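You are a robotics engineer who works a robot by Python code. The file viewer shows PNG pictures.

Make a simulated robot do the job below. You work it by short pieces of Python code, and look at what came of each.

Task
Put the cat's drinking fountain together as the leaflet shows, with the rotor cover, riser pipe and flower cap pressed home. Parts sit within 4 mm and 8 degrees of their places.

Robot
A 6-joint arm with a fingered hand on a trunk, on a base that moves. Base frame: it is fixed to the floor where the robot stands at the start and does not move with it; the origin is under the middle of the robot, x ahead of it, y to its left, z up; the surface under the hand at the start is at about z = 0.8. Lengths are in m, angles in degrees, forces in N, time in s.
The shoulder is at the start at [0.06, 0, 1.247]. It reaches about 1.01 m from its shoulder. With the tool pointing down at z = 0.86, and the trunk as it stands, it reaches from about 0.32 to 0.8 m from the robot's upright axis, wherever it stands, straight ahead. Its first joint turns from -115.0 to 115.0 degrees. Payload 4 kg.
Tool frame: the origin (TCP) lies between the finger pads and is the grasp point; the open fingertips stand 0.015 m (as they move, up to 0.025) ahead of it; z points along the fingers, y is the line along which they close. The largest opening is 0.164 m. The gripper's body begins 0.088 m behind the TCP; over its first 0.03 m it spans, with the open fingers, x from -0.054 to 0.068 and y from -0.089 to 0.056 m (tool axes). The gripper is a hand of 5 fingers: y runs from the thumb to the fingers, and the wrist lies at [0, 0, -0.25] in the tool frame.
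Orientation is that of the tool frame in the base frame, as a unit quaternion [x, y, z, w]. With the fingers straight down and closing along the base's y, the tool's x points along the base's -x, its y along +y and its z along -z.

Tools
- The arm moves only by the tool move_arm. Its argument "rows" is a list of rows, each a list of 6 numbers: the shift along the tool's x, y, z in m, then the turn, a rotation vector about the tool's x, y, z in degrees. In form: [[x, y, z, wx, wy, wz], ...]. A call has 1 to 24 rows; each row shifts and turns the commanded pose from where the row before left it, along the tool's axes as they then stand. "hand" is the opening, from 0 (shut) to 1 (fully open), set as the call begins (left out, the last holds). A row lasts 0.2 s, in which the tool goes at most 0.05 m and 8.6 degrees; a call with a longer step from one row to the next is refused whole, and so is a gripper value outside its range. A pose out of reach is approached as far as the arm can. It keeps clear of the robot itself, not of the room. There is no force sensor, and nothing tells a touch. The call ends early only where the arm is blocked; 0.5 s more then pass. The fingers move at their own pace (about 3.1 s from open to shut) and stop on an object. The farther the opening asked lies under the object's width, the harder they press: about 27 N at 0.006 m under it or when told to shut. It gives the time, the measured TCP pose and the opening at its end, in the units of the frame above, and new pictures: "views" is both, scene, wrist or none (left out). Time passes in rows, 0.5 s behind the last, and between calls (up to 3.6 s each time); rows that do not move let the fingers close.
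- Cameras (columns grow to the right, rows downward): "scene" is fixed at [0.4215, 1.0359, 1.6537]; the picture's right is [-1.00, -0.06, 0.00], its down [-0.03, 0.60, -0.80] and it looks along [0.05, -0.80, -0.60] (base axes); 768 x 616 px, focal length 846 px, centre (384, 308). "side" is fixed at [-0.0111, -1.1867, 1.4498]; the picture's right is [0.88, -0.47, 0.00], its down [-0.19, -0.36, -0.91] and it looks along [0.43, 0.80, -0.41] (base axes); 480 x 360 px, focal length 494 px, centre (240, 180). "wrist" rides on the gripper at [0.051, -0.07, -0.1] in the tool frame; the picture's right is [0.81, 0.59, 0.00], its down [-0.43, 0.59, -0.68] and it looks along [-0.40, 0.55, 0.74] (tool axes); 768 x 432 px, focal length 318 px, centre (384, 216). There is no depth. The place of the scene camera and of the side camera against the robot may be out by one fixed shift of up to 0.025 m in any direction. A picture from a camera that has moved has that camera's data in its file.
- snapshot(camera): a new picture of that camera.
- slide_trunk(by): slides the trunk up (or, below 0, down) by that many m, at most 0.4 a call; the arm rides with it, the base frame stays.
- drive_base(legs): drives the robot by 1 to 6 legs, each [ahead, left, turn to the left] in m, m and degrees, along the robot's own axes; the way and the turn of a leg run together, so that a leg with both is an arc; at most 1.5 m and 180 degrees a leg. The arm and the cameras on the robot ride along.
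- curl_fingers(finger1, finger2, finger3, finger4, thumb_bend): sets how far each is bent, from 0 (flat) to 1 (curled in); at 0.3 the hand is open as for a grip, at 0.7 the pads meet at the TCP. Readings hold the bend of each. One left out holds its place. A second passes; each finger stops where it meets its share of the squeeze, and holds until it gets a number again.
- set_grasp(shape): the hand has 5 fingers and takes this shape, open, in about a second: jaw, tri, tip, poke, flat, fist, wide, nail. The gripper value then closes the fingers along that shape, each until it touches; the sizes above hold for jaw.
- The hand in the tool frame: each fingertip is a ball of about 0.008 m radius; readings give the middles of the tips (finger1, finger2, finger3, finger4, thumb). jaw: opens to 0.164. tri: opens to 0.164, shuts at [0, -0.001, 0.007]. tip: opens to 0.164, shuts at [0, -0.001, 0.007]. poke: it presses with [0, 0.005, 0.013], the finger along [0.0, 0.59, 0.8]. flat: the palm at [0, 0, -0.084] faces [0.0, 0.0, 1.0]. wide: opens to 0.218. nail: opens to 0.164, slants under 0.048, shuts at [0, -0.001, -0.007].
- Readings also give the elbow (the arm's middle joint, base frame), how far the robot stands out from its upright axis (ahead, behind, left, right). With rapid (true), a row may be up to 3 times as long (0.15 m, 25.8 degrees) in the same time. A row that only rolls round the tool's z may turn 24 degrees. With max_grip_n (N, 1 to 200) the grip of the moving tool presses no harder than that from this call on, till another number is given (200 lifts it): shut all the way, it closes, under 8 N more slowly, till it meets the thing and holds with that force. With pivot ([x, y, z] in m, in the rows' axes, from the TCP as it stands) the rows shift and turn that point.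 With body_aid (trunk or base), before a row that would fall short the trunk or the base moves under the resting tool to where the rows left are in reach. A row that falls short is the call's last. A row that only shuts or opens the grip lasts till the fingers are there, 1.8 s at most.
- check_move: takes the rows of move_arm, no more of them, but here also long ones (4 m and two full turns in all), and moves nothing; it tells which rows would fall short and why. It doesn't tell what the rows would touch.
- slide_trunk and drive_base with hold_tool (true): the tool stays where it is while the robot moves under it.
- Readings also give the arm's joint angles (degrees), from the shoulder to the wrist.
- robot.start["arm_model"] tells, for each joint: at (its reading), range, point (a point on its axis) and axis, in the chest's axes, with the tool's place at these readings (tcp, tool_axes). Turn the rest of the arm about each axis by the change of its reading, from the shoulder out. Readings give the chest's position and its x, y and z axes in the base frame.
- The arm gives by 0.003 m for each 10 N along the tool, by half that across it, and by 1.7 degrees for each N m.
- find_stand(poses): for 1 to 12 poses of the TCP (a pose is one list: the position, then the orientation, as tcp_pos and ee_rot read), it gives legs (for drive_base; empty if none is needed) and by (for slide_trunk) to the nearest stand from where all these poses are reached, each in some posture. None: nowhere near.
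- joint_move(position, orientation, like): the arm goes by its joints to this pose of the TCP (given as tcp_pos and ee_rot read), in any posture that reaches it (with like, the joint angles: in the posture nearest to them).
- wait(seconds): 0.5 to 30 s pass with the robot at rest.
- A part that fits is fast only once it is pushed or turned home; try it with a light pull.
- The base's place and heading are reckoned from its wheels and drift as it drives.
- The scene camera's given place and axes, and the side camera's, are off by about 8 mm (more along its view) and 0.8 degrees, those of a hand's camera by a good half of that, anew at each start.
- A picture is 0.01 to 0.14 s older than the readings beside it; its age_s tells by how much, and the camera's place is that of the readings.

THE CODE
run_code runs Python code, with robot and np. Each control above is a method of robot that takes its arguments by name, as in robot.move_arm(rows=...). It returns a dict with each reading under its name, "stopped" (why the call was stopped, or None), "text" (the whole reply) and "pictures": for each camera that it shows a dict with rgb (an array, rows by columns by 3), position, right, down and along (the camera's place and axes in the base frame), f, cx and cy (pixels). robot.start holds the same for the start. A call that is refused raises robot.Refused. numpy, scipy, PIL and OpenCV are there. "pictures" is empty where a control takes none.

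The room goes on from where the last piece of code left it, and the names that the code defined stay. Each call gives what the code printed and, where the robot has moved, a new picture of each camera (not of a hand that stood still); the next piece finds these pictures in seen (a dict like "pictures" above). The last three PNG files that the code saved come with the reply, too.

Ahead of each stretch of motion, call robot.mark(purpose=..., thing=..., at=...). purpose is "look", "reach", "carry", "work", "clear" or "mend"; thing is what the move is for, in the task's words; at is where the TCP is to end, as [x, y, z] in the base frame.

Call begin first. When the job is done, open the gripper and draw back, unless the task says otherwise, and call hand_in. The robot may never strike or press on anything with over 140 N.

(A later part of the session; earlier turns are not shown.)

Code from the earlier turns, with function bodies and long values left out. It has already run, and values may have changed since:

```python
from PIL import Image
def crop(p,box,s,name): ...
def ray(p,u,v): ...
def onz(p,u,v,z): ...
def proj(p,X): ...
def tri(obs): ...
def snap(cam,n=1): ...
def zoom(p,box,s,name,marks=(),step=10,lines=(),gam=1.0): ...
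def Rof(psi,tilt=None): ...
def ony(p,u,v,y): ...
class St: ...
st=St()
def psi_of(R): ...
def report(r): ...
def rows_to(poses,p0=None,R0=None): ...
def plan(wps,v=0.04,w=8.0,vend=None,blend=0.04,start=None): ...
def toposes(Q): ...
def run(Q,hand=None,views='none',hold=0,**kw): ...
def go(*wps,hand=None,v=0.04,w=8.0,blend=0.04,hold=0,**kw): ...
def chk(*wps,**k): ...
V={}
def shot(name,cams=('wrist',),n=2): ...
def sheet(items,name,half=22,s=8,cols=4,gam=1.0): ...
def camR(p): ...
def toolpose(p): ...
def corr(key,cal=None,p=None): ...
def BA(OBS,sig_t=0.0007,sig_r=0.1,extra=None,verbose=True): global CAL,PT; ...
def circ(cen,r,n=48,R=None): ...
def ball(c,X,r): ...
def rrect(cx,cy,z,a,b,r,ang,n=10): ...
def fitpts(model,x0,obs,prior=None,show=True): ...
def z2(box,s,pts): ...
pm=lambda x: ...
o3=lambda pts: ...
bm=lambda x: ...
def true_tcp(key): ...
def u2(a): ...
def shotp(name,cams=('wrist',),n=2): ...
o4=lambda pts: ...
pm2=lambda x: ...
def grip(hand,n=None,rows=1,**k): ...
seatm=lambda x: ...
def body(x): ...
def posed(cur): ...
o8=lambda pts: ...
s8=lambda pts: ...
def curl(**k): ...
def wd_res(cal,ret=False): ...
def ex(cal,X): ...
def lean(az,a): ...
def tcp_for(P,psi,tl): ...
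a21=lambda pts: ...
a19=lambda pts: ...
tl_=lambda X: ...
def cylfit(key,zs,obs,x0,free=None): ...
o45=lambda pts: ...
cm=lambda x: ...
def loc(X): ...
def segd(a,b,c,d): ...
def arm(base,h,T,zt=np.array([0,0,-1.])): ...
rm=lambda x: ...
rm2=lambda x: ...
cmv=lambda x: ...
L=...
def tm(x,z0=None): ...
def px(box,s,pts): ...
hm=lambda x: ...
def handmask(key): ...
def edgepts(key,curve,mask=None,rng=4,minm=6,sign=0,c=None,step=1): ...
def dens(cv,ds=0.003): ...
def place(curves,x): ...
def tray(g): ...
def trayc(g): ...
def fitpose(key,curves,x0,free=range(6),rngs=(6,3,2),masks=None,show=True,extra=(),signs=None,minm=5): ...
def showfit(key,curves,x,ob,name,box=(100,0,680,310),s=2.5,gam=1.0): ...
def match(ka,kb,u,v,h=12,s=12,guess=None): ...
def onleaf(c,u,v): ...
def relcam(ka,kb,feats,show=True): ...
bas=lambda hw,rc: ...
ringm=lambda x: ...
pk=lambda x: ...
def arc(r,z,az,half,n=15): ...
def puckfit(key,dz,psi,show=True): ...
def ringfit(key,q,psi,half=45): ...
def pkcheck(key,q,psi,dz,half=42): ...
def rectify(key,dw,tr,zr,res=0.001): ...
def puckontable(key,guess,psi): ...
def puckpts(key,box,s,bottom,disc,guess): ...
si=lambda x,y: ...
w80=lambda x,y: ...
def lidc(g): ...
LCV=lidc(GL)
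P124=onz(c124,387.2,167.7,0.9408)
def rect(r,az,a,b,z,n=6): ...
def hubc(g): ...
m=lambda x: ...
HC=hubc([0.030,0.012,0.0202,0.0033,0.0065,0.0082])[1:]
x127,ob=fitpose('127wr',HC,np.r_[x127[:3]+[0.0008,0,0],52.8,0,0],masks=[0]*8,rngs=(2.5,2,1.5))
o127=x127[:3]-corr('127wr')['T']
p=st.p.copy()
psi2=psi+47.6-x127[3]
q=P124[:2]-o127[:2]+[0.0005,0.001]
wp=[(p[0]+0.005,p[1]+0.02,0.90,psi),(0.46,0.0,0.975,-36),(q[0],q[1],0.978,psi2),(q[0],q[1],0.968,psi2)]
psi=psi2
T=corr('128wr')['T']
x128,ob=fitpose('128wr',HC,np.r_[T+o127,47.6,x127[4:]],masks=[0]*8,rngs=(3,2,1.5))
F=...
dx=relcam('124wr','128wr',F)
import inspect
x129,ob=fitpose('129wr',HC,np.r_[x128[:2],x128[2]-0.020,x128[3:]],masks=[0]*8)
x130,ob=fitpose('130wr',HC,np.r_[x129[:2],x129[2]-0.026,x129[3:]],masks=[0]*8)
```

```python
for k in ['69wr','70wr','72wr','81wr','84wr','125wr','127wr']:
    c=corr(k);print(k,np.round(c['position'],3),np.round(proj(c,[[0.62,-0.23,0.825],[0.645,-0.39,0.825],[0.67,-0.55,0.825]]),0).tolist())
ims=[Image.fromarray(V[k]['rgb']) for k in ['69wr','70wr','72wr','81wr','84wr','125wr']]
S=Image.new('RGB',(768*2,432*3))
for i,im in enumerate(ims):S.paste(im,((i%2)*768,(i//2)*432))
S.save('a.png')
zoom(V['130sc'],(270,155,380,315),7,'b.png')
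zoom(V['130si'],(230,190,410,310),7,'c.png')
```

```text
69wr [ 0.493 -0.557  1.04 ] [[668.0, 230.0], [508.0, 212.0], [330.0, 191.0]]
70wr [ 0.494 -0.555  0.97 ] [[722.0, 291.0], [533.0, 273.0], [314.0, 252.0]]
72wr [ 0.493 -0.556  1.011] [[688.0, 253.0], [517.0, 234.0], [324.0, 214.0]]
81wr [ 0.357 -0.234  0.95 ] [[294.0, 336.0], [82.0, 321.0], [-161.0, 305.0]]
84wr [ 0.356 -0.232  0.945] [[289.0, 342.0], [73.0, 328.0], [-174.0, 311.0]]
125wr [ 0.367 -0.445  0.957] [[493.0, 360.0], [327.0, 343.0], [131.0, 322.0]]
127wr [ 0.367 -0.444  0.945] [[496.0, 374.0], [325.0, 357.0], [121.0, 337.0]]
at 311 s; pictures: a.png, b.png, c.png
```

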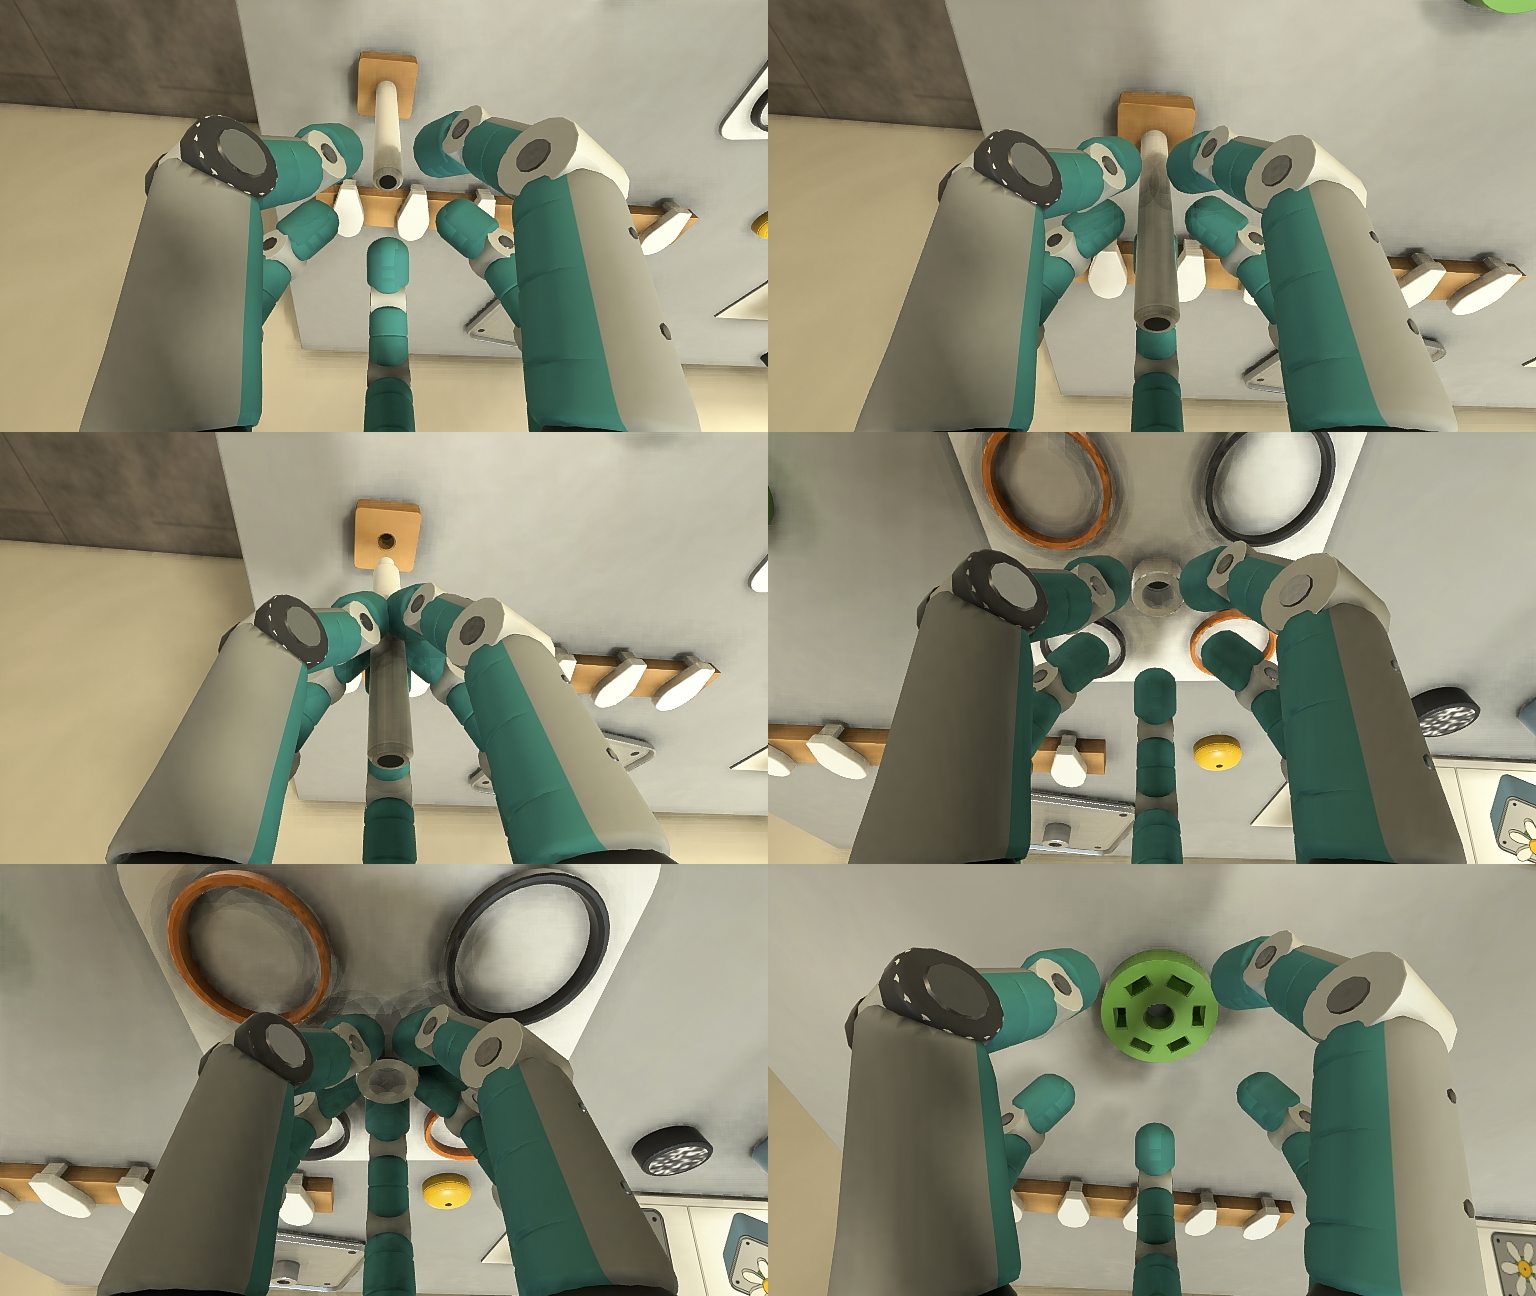

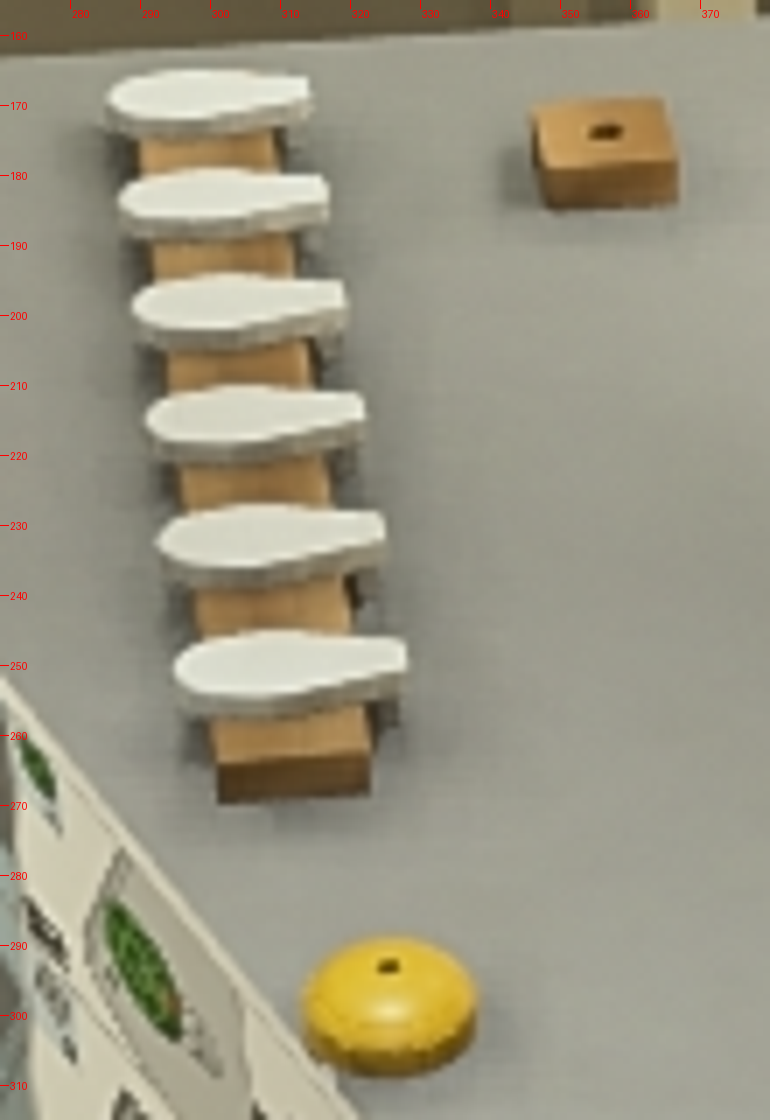

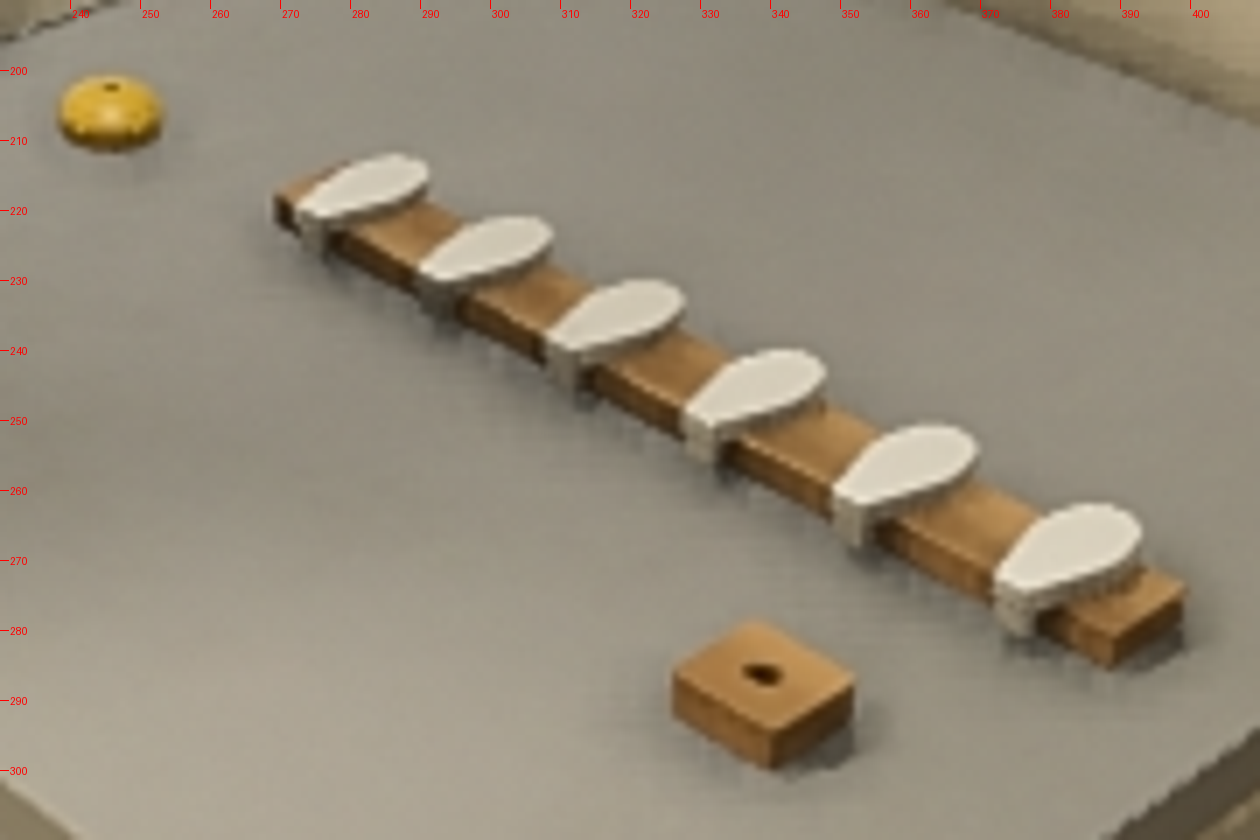

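```python
zoom(V['69wr'],(320,165,450,250),10,'a.png')
zoom(V['72wr'],(570,200,730,295),9,'b.png')
zoom(V['84wr'],(0,280,350,375),4.3,'c.png')
```

```text
at 311 s; pictures: a.png, b.png, c.png
```

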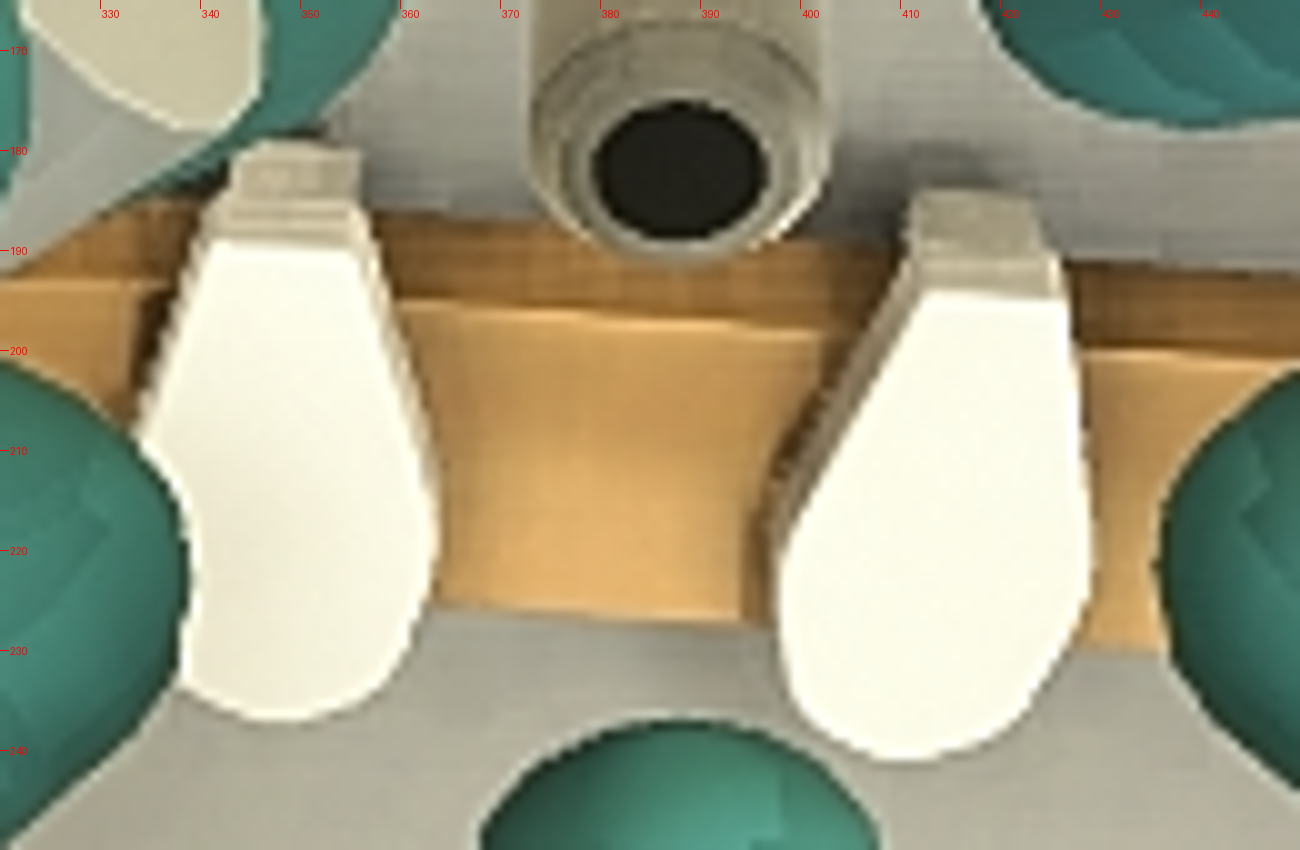

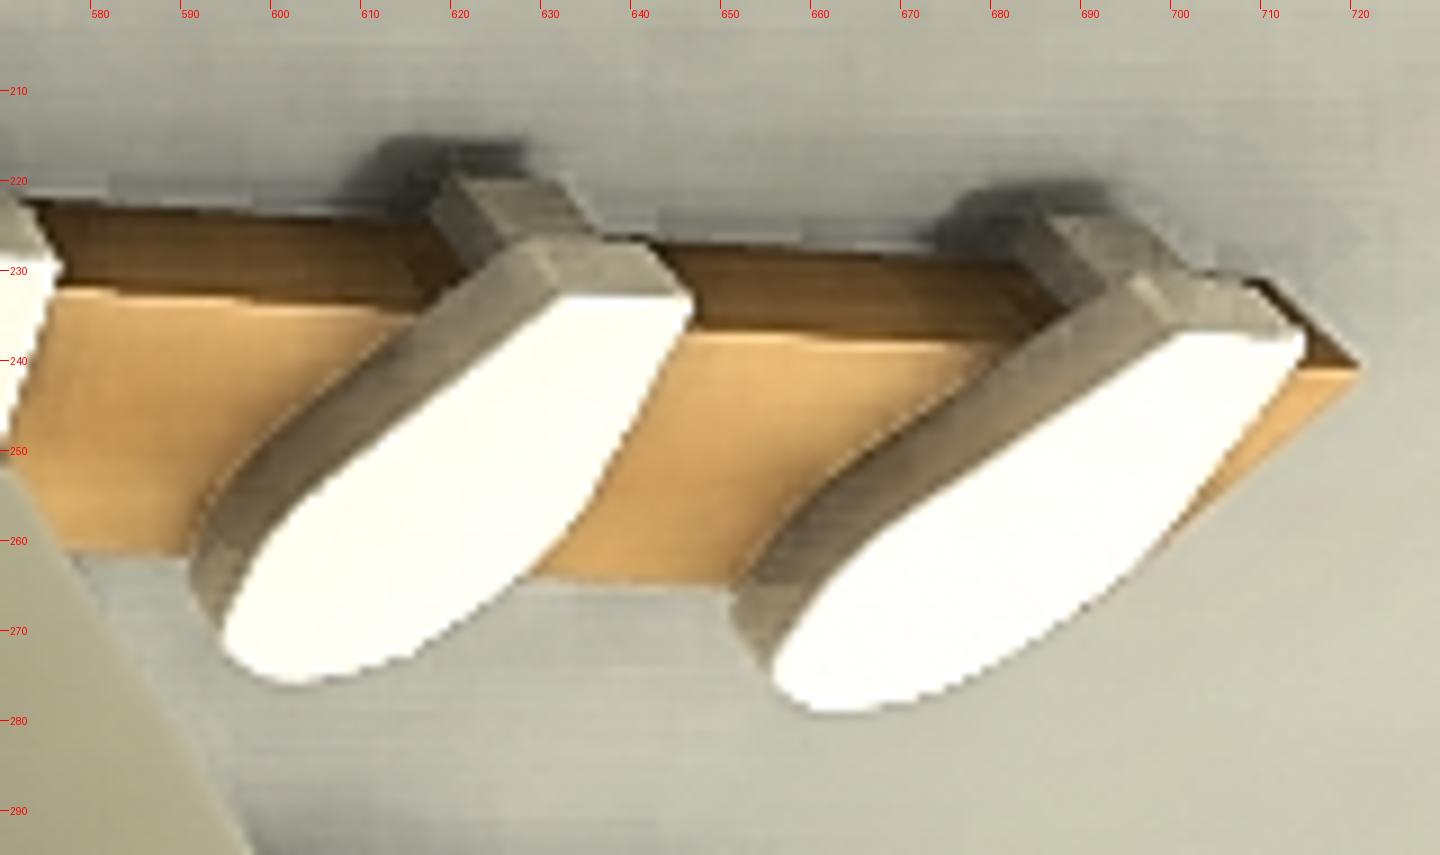

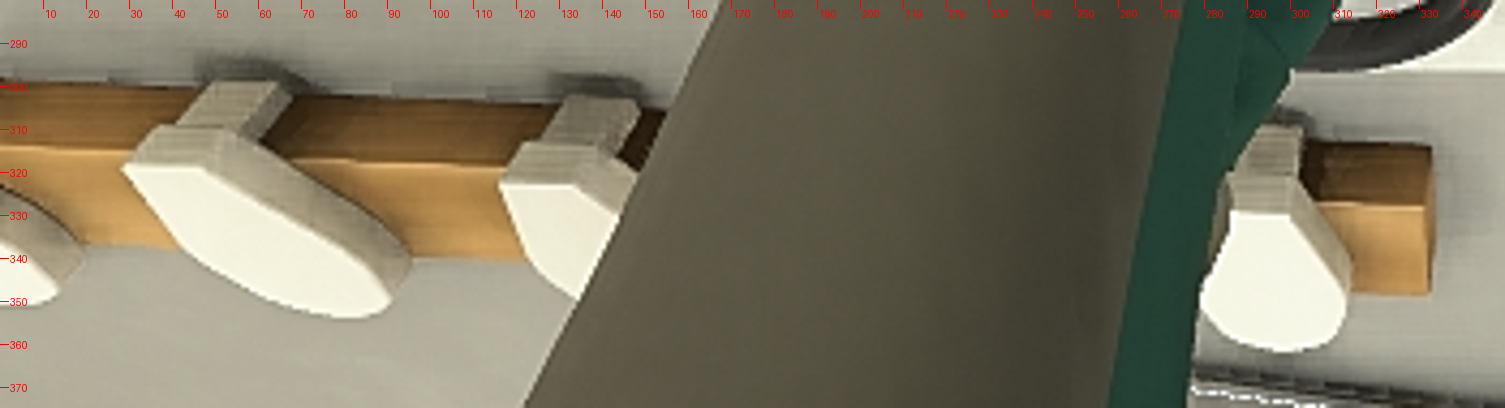

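```python
def petal_outline(w0,L,sc,b,n=40):
    # convex hull of root edge (s=0, +-w0/2) and an ellipse centre sc, semi axes L-sc, b
    from scipy.spatial import ConvexHull
    a=L-sc
    th=np.linspace(-np.pi,np.pi,361)
    E=np.c_[sc+a*np.cos(th),b*np.sin(th)]
    # tangent from (0,w0/2)
    up=E[E[:,1]>0];sl=(up[:,1]-w0/2)/np.maximum(up[:,0],1e-5);t0=up[sl.argmax()]
    th0=np.arctan2(t0[1]/b,(t0[0]-sc)/a)
    th=np.linspace(th0,-th0,n)
    P=np.r_[[[0,w0/2]],np.c_[sc+a*np.cos(th),b*np.sin(th)],[[0,-w0/2]],[[0,w0/2]]]
    return P
def petal_model(g):
    w0,L,sc,b,t,s1,tt,tw,tl=g
    P=petal_outline(w0,L,sc,b)
    top=np.c_[P,np.zeros(len(P))];bot=top-[0,0,t]
    tab=np.array([[s1,tw/2],[s1+tt,tw/2],[s1+tt,-tw/2],[s1,-tw/2],[s1,tw/2]]);tab=np.c_[tab,np.full(5,-t-tl)]
    return [top,bot,tab]
b69=((320,165,450,250),10);b72=((570,200,730,295),9);b84=((0,280,350,375),4.3);bsc=((270,155,380,315),7);bsi=((230,190,410,310),7)
obs=[('69wr',4*3,px(*b69,[(922,290),(990,293),(1065,296),(1078,420),(1090,540),(1080,610),(1030,705),(960,750),(900,760),(840,742),(800,700),(778,630),(782,565),(850,430)])),
('69wr',5*3,px(*b69,[(212,238),(285,241),(358,246),(400,380),(437,520),(425,610),(385,685),(330,713),(280,720),(220,708),(170,365)])),
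('69wr',4*3+2,px(*b69,[(918,188),(970,190),(1022,192)])),('69wr',5*3+2,px(*b69,[(245,141),(300,144),(350,148)])),
('72wr',1*3,px(*b72,[(565,296),(630,296),(690,297),(640,400),(590,495),(530,570),(440,635),(360,673),(295,683),(245,668),(222,635),(245,565),(300,495),(430,395)])),
('72wr',1*3+1,px(*b72,[(530,238),(590,238),(640,242),(420,315),(300,410),(225,480),(190,560)])),
('72wr',1*3+2,px(*b72,[(452,176),(500,177),(555,180),(430,203)])),
('72wr',0,px(*b72,[(1185,332),(1240,335),(1303,341),(1220,455),(1140,555),(1030,640),(920,697),(840,712),(790,700),(772,670),(810,600),(880,535),(1030,432)])),
('72wr',1,px(*b72,[(1140,272),(1200,274),(1245,279),(1000,352),(880,435),(790,510),(733,595)])),
('72wr',2,px(*b72,[(1052,210),(1100,213),(1135,216),(1022,232)])),
('84wr',3*3,px(*b84,[(122,166),(165,167),(205,168),(280,213),(350,255),(390,295),(370,315),(320,314),(250,285),(190,245),(155,205)])),
('84wr',3*3+1,px(*b84,[(158,126),(200,127),(232,129),(310,172),(380,220),(412,258)])),
('84wr',3*3+2,px(*b84,[(215,81),(245,81),(275,82),(292,97)])),
('84wr',2*3,px(*b84,[(500,183),(540,183),(578,185),(610,210),(520,230),(550,275)])),
('84wr',0,px(*b84,[(1233,211),(1260,212),(1290,213),(1320,252),(1345,295),(1335,333),(1285,351),(1235,338),(1203,300)])),
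('84wr',2,px(*b84,[(1265,125),(1300,126)])),
]
scp=[[(408,640),(408,670),(300,688),(230,694),(175,668),(210,640),(280,630)],[(383,513),(385,540),(280,562),(210,567),(157,541),(195,513),(260,504)],[(362,396),(365,420),(270,436),(200,441),(146,418),(185,393),(250,385)],[(345,283),(346,306),(250,324),(190,329),(132,305),(170,282),(235,273)],[(326,177),(328,198),(235,216),(175,221),(119,199),(160,176),(220,169)],[(308,77),(309,98),(220,115),(165,118),(107,97),(145,77),(205,70)]]
for i,p_ in enumerate(scp):obs.append(('130sc',3*i,px(*bsc,p_)))
sip=[[(297,208),(315,220),(390,196),(428,173),(400,154),(345,170)],[(418,268),(437,283),(515,261),(552,236),(520,216),(465,233)],[(547,337),(567,351),(645,327),(684,301),(650,279),(595,297)],[(684,412),(706,426),(785,402),(825,372),(790,349),(733,368)],[(833,490),(857,507),(935,480),(977,447),(938,424),(880,443)],[(995,578),(1020,595),(1098,565),(1141,527),(1100,503),(1040,526)]]
for i,p_ in enumerate(sip):obs.append(('130si',3*i,px(*bsi,p_)))
def mod(x):
    g=x[:9];out=[]
    for i in range(6):out+=place(petal_model(g),np.r_[x[10+3*i:12+3*i],x[9],x[12+3*i],0,0])
    return out
x0=[0.012,0.062,0.04,0.015,0.007,0.001,0.004,0.01,0.010,0.822]
for i in range(6):
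    r_=onz(corr('130sc'),*px(*bsc,[np.mean(scp[i][:2],0)])[0],0.822);x0+=[r_[0],r_[1],9.]
xp=fitpts(mod,np.array(x0),obs)
print(np.round(xp[:10],4));print(np.round(xp[10:].reshape(6,3),4))
for k,(b_,s_),nm in (('72wr',b72,'a.png'),('84wr',b84,'b.png'),('69wr',b69,'c.png')):
    zoom(V[k],b_,s_,nm,lines=[proj(corr(k),q) for q in mod(xp)])
```

```text
fit [ 0.0124  0.0614  0.0408  0.0155  0.0069  0.001   0.0042  0.01    0.01    0.822   0.6003 -0.2334 14.1365  0.6139 -0.295   9.      0.6268 -0.3544 11.231
  0.6398 -0.4151 12.8639  0.6525 -0.4748 14.0599  0.666  -0.536  12.4413] rms 2.28 n 196
[0.0124 0.0614 0.0408 0.0155 0.0069 0.001  0.0042 0.01   0.01   0.822 ]
[[ 0.6003 -0.2334 14.1365]
 [ 0.6139 -0.295   9.    ]
 [ 0.6268 -0.3544 11.231 ]
 [ 0.6398 -0.4151 12.8639]
 [ 0.6525 -0.4748 14.0599]
 [ 0.666  -0.536  12.4413]]
at 311 s; pictures: a.png, b.png, c.png
```

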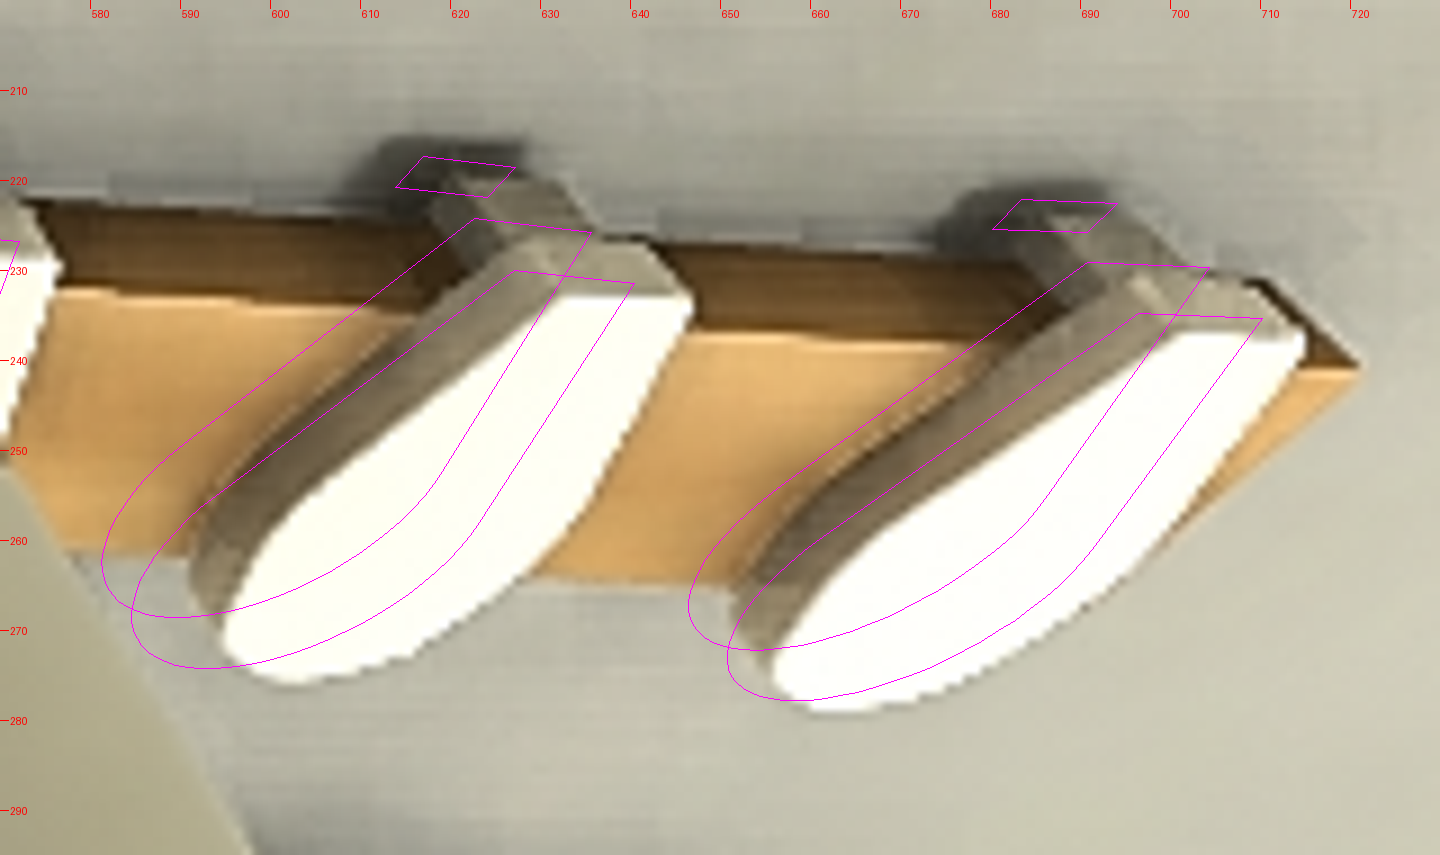

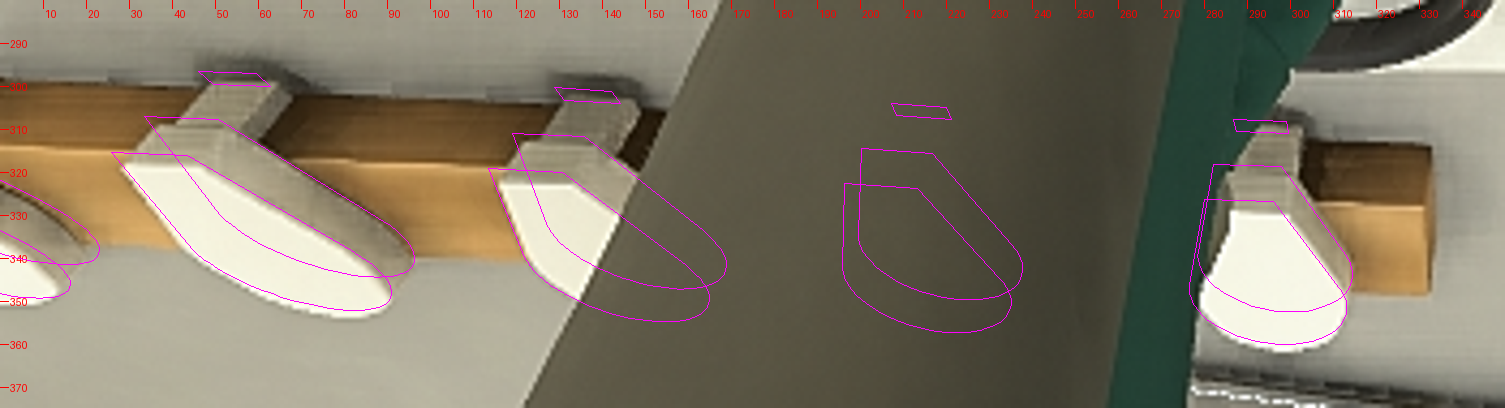

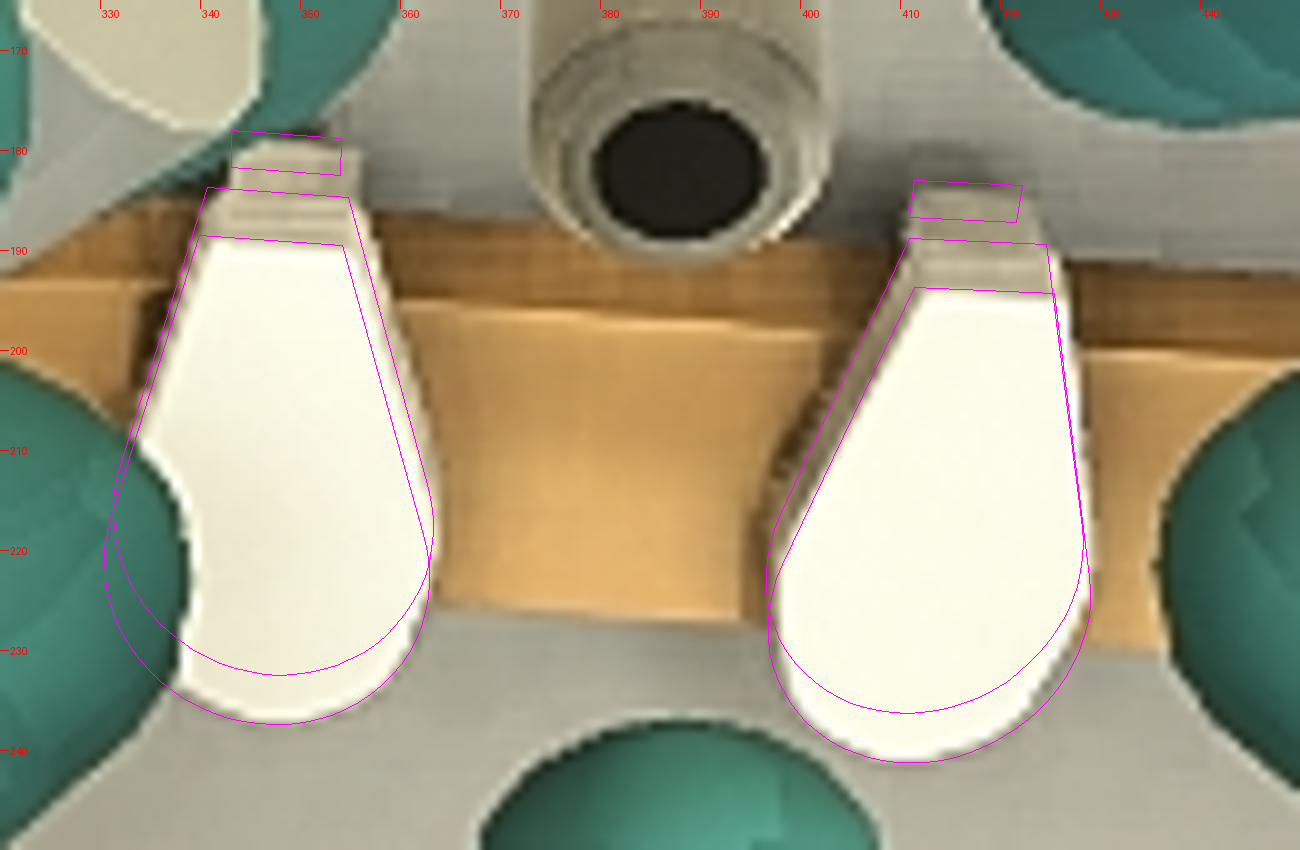

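```python
def petal_outline(w0,L,sc,b,n=40):
    a=L-sc;p=np.array([-sc/a,w0/2/b]);d=np.hypot(*p)
    th0=np.arctan2(p[1],p[0])-np.arccos(min(1,1/d))
    th=np.linspace(th0,-th0,n)
    return np.r_[[[0,w0/2]],np.c_[sc+a*np.cos(th),b*np.sin(th)],[[0,-w0/2]],[[0,w0/2]]]
keys=['69wr','72wr','84wr','130sc','130si']
obs2=[(k,i+18*keys.index(k),p_) for k,i,p_ in obs]
def mod2(x):
    base=mod(x[:28]/np.r_[[1000]*10,[1000,1000,1]*6]);out=[]
    for j in range(5):out+=[q+x[28+3*j:31+3*j]/1000 for q in base]
    return out
x0=np.r_[xp*np.r_[[1000]*10,[1000,1000,1]*6],np.zeros(15)]
x0[9]=824
xq=fitpts(mod2,x0,obs2,prior=lambda x:np.r_[x[28:]/1.5,(x[5]-1)/0.7,(x[6]-4.5)/0.7],show=False)
print(np.round(xq[:10],2));print(np.round(xq[10:28].reshape(6,3),1));print(np.round(xq[28:].reshape(5,3),1))
for k,(b_,s_),nm in (('72wr',b72,'a.png'),('84wr',b84,'b.png'),('69wr',b69,'c.png')):
    j=keys.index(k);zoom(V[k],b_,s_,nm,lines=[proj(corr(k),q) for q in mod2(xq)[18*j:18*j+18]])
```

```text
[ 12.38  60.16  36.51  14.81   7.57   1.39   4.6   11.92   9.97 824.  ]
[[ 600.3 -233.2   15.5]
 [ 613.1 -292.6   13.6]
 [ 626.9 -353.6   14. ]
 [ 639.7 -413.7   12.3]
 [ 652.2 -474.7   13. ]
 [ 665.4 -535.1   12.5]]
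[[-0.3  0.2 -0.6]
 [ 0.   1.   0.2]
 [-0.1  1.5 -0.3]
 [-0.6 -0.2  0. ]
 [ 0.1  0.2  0.3]]
at 311 s; pictures: a.png, b.png, c.png
```

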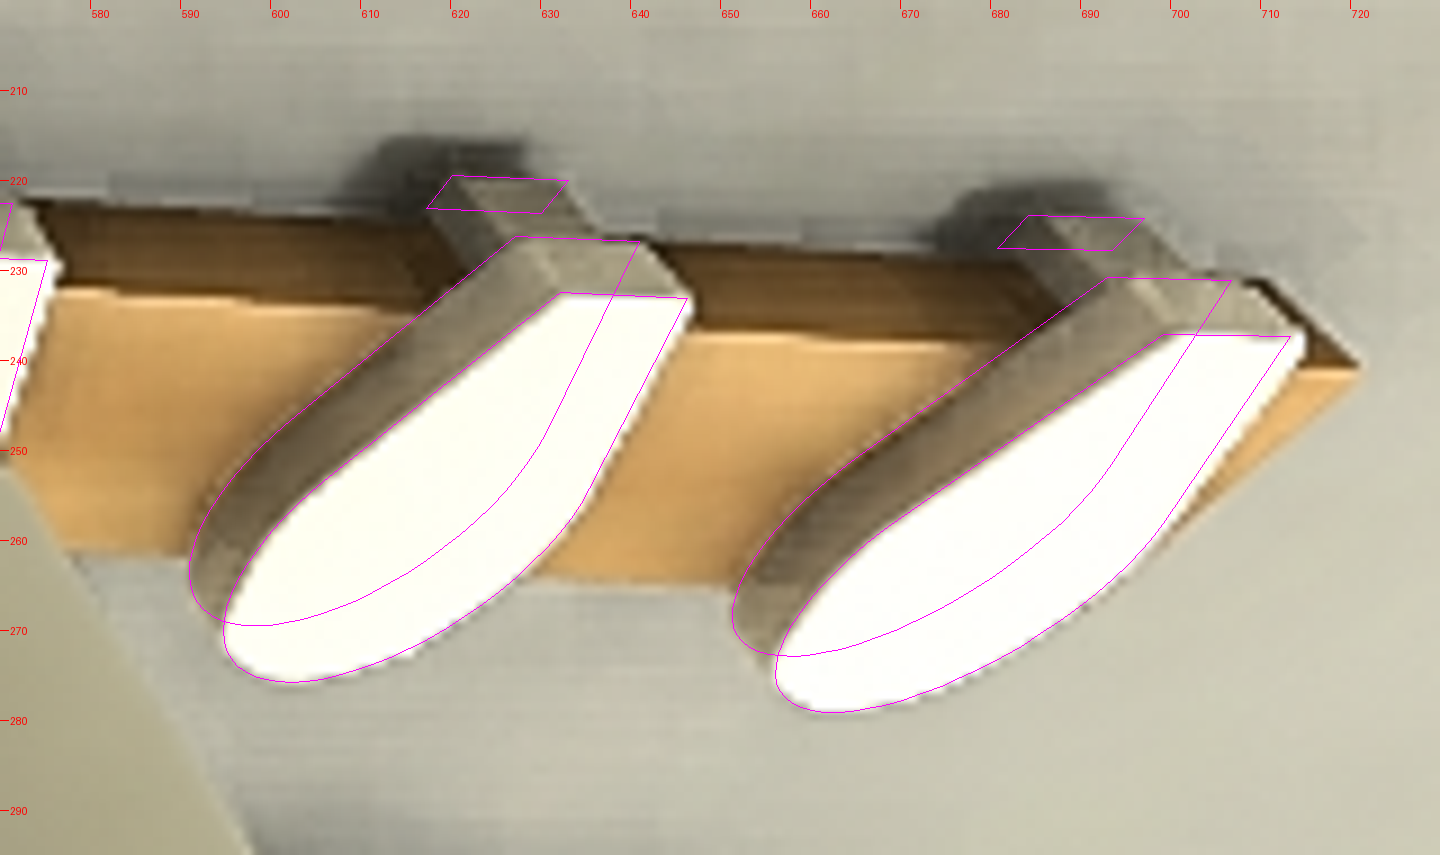

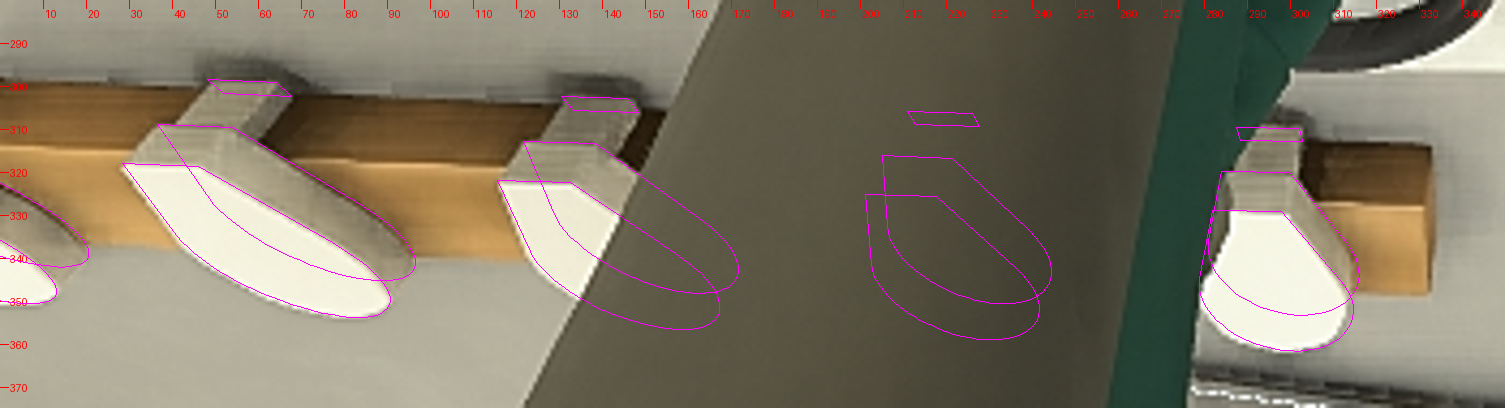

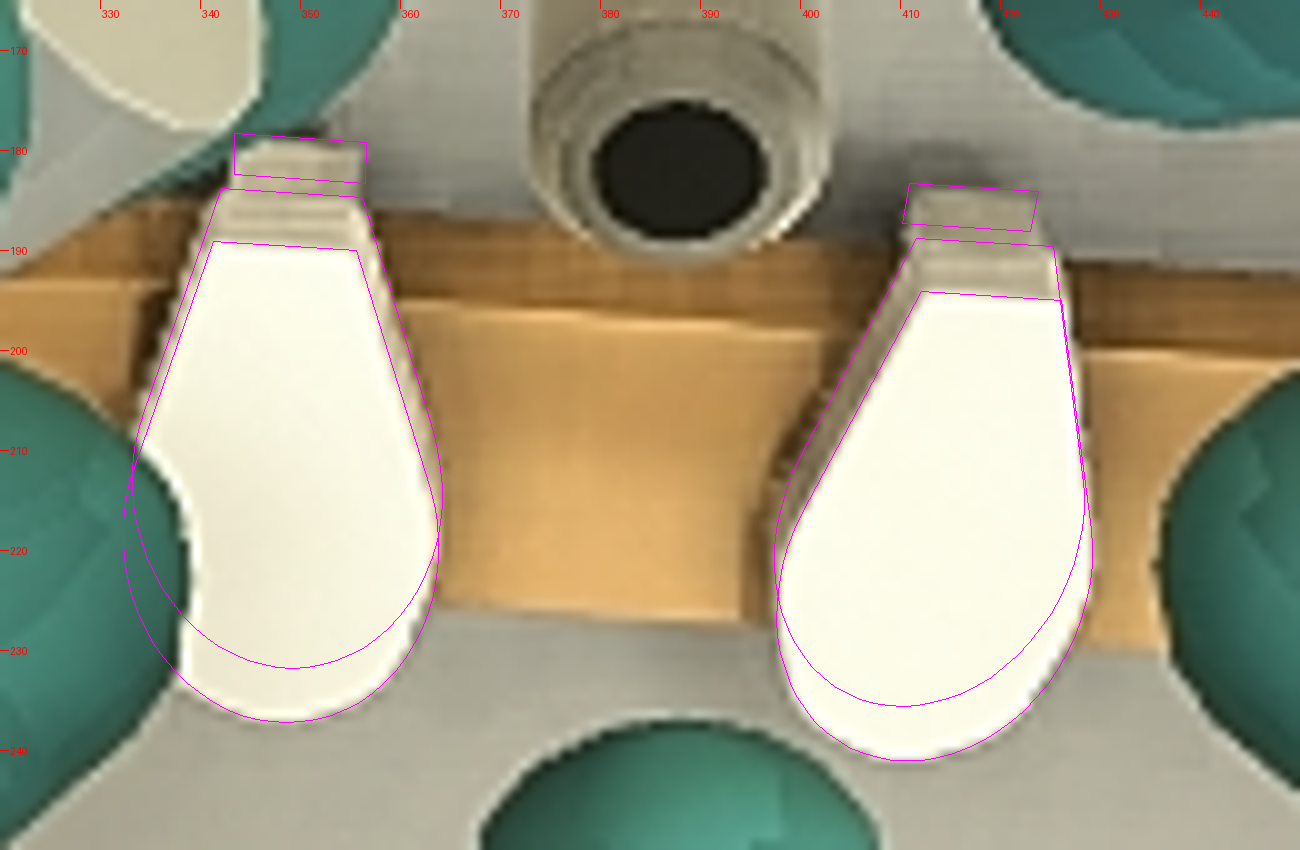

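```python
print([ (np.round(c[:,2].mean(),4),np.round(np.hypot(*c[:,:2].T).mean(),4)) for c in LCV])
print([k for k in V if k.endswith('wr')][-14:])
for k in V:
    if k.endswith('wr') and 'tips' in V[k] and V[k]['tips'].shape==(5,3) and np.abs(V[k]['tips']).max()>0.1: print(k,np.round(V[k]['tips'],4).tolist())
c=corr('124wr');print(c['T'])
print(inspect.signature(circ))
u0,v0=proj(c,[0.3735,0.159,0.915]).astype(int)
L=[(proj(c,circ(0.3736,0.1591,z,r)),col) for z,r,col in ((0.889,0.0157,(0,255,255)),(0.908,0.0157,(255,0,255)),(0.9116,0.0157,(255,255,0)),(0.9408,0.0055,(255,0,0)))]
zoom(V['124wr'],(u0-60,v0-70,u0+60,v0+80),7,'a.png',lines=L)
zoom(V['124wr'],(u0-60,v0-70,u0+60,v0+80),7,'b.png')
```

```text
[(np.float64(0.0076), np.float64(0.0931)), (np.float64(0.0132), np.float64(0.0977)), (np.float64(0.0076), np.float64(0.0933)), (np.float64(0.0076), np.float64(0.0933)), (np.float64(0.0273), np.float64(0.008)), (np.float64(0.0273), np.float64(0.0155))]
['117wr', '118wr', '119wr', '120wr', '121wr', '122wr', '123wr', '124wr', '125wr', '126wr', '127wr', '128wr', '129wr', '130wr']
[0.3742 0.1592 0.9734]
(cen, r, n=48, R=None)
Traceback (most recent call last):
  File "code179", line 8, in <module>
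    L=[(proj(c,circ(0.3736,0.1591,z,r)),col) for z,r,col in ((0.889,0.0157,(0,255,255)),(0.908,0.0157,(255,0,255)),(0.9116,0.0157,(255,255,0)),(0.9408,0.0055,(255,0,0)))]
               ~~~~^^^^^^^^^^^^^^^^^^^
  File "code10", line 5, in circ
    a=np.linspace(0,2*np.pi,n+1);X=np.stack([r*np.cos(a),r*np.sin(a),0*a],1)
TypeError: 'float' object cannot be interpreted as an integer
at 311 s; pictures: none, as the robot has not moved
```

```python
L=[(proj(c,circ([0.3736,0.1591,z],r)),col) for z,r,col in ((0.889,0.0157,(0,255,255)),(0.908,0.0157,(255,0,255)),(0.9116,0.0157,(255,255,0)),(0.9408,0.0055,(255,0,0)))]
a=zoom(V['124wr'],(u0-50,v0-60,u0+50,v0+80),7,None,lines=L)
b=zoom(V['124wr'],(u0-50,v0-60,u0+50,v0+80),7,None)
S=Image.new('RGB',(1400,980));S.paste(a,(0,0));S.paste(b,(700,0));S.save('a.png')
# pipe top in 130
c=corr('130wr')
L=[(proj(c,circ([0.3736,0.1591,z],r)),col) for z,r,col in ((0.9408,0.0055,(255,0,0)),(0.9408,0.004,(255,0,0)),(0.9386,0.007,(255,255,0)))]
zoom(V['130wr'],(340,180,440,280),9,'b.png',lines=L)
```

```text
at 311 s; pictures: a.png, b.png
```

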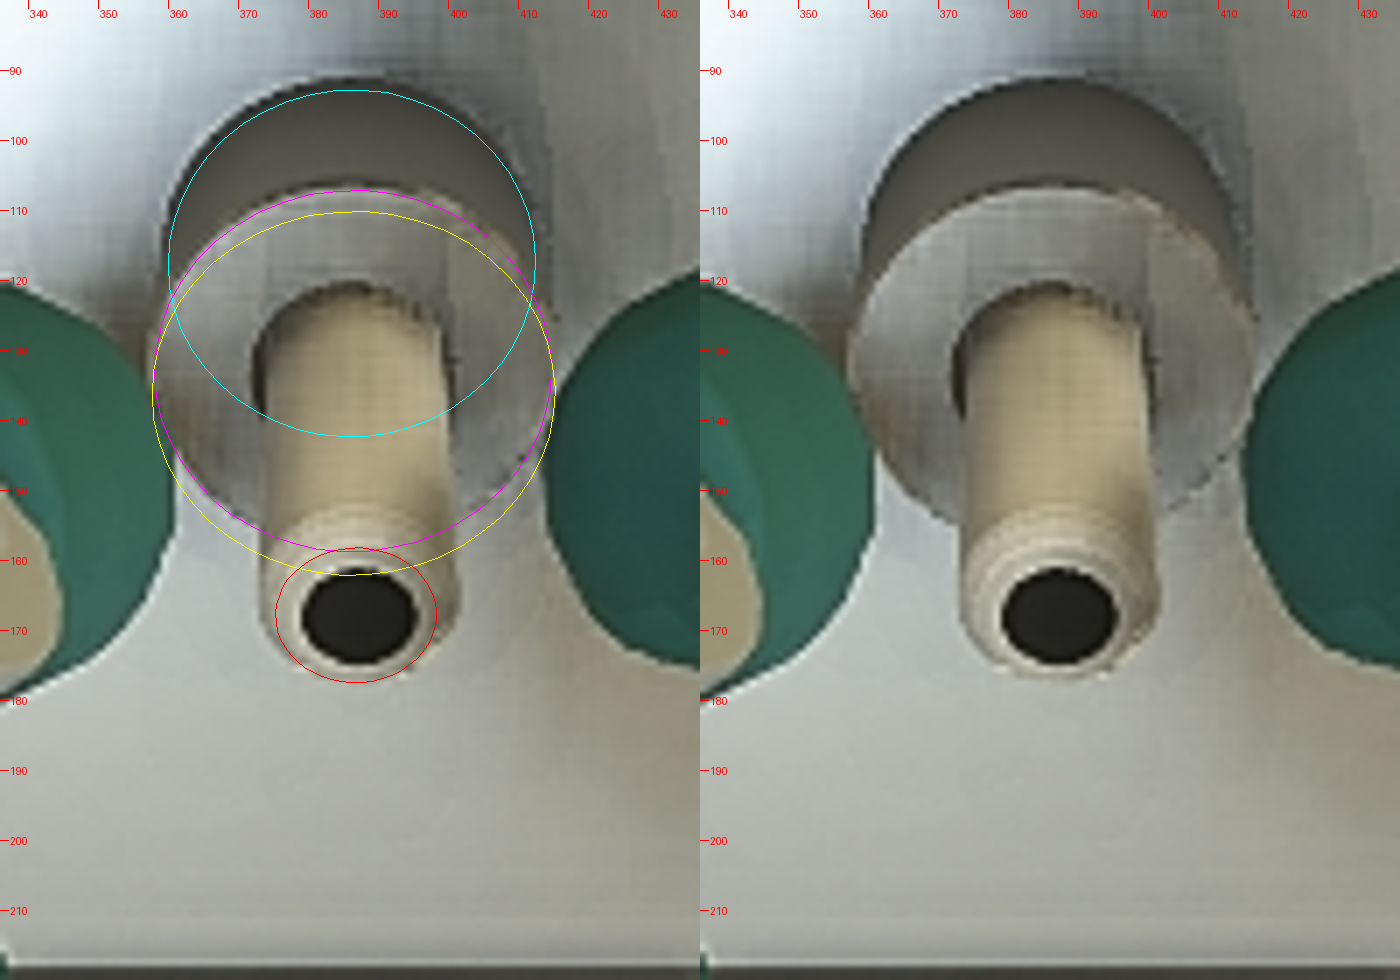

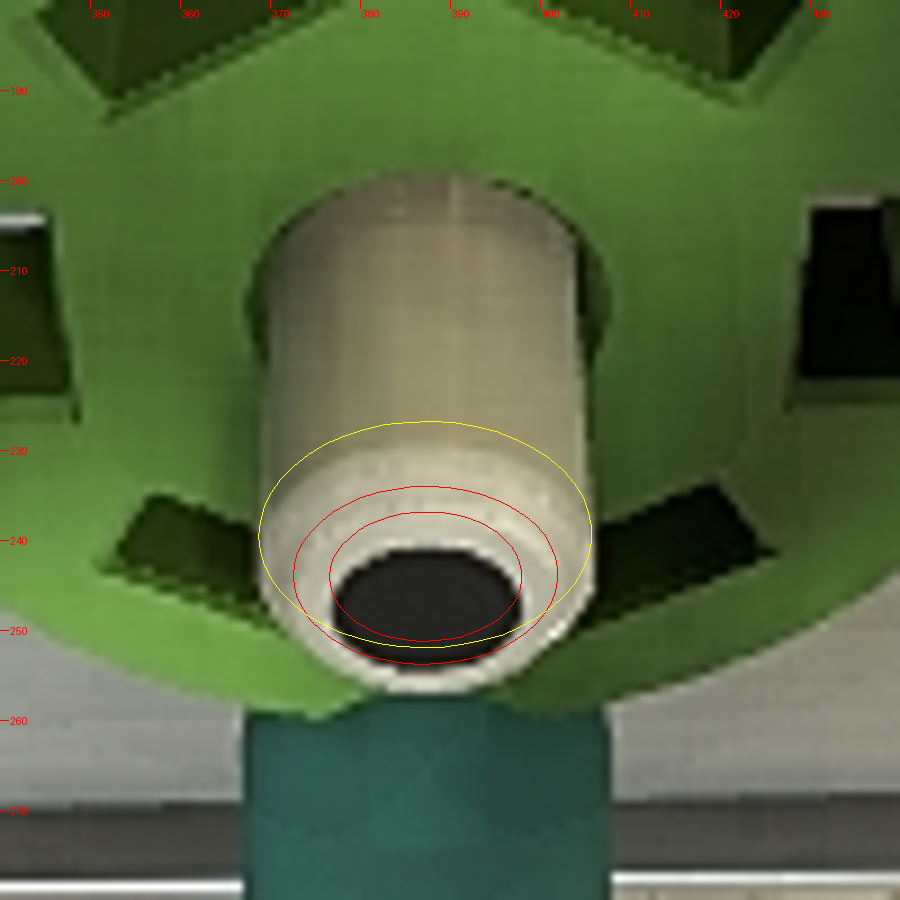

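```python
robot.mark(purpose='clear',thing='green hub',at=[0.3724,0.1596,0.968])
go((0.3724,0.1596,0.9245,psi),v=0.008)
r=robot.set_grasp(shape='tri');report(r);print(np.round(r['fingertips'],4),r['bend'])
go((0.3724,0.1596,0.968,psi),v=0.015)
shot('131',('wrist','scene','side'))
print(corr('131wr')['T'])
x131,ob=fitpose('131wr',HC,np.r_[0.3738,0.159,0.909,47.9,0,0],masks=[0]*8)
showfit('131wr',HC,x131,ob,'a.png',box=(290,50,490,210),s=6)
```

```text
t 311.7 tcp [0.3718, 0.1599, 0.9256] err mm [-0.6  0.3  1.1] rot err [-0.18 -0.18 -0.02] w 0.0547 stop None
t 312.6 tcp [0.3724, 0.1592, 0.9241] err mm [ 0.  -0.4 -0.4] rot err [-0.29 -0.14 -0.02] w 0.1532 stop None
[[ 0.11   -0.0348 -0.0084]
 [ 0.0485  0.0681  0.0091]
 [-0.0507  0.0691  0.0083]
 [-0.1093 -0.035  -0.0066]
 [-0.0005 -0.0872  0.0084]] [0.07, 0.33, 0.32, 0.09, 0.33]
t 314.1 tcp [0.3728, 0.1593, 0.9675] err mm [ 0.4 -0.3 -0.5] rot err [-0.29 -0.14 -0.02] w 0.1636 stop None
[0.371  0.1586 0.9691]
131wr pose [ 0.372   0.1588  0.9117 49.1396 -0.2744  0.5923] n [47, 39, 24, 20, 17, 17, 18, 22]
at 314 s; pictures: scene, wrist, side, a.png
```

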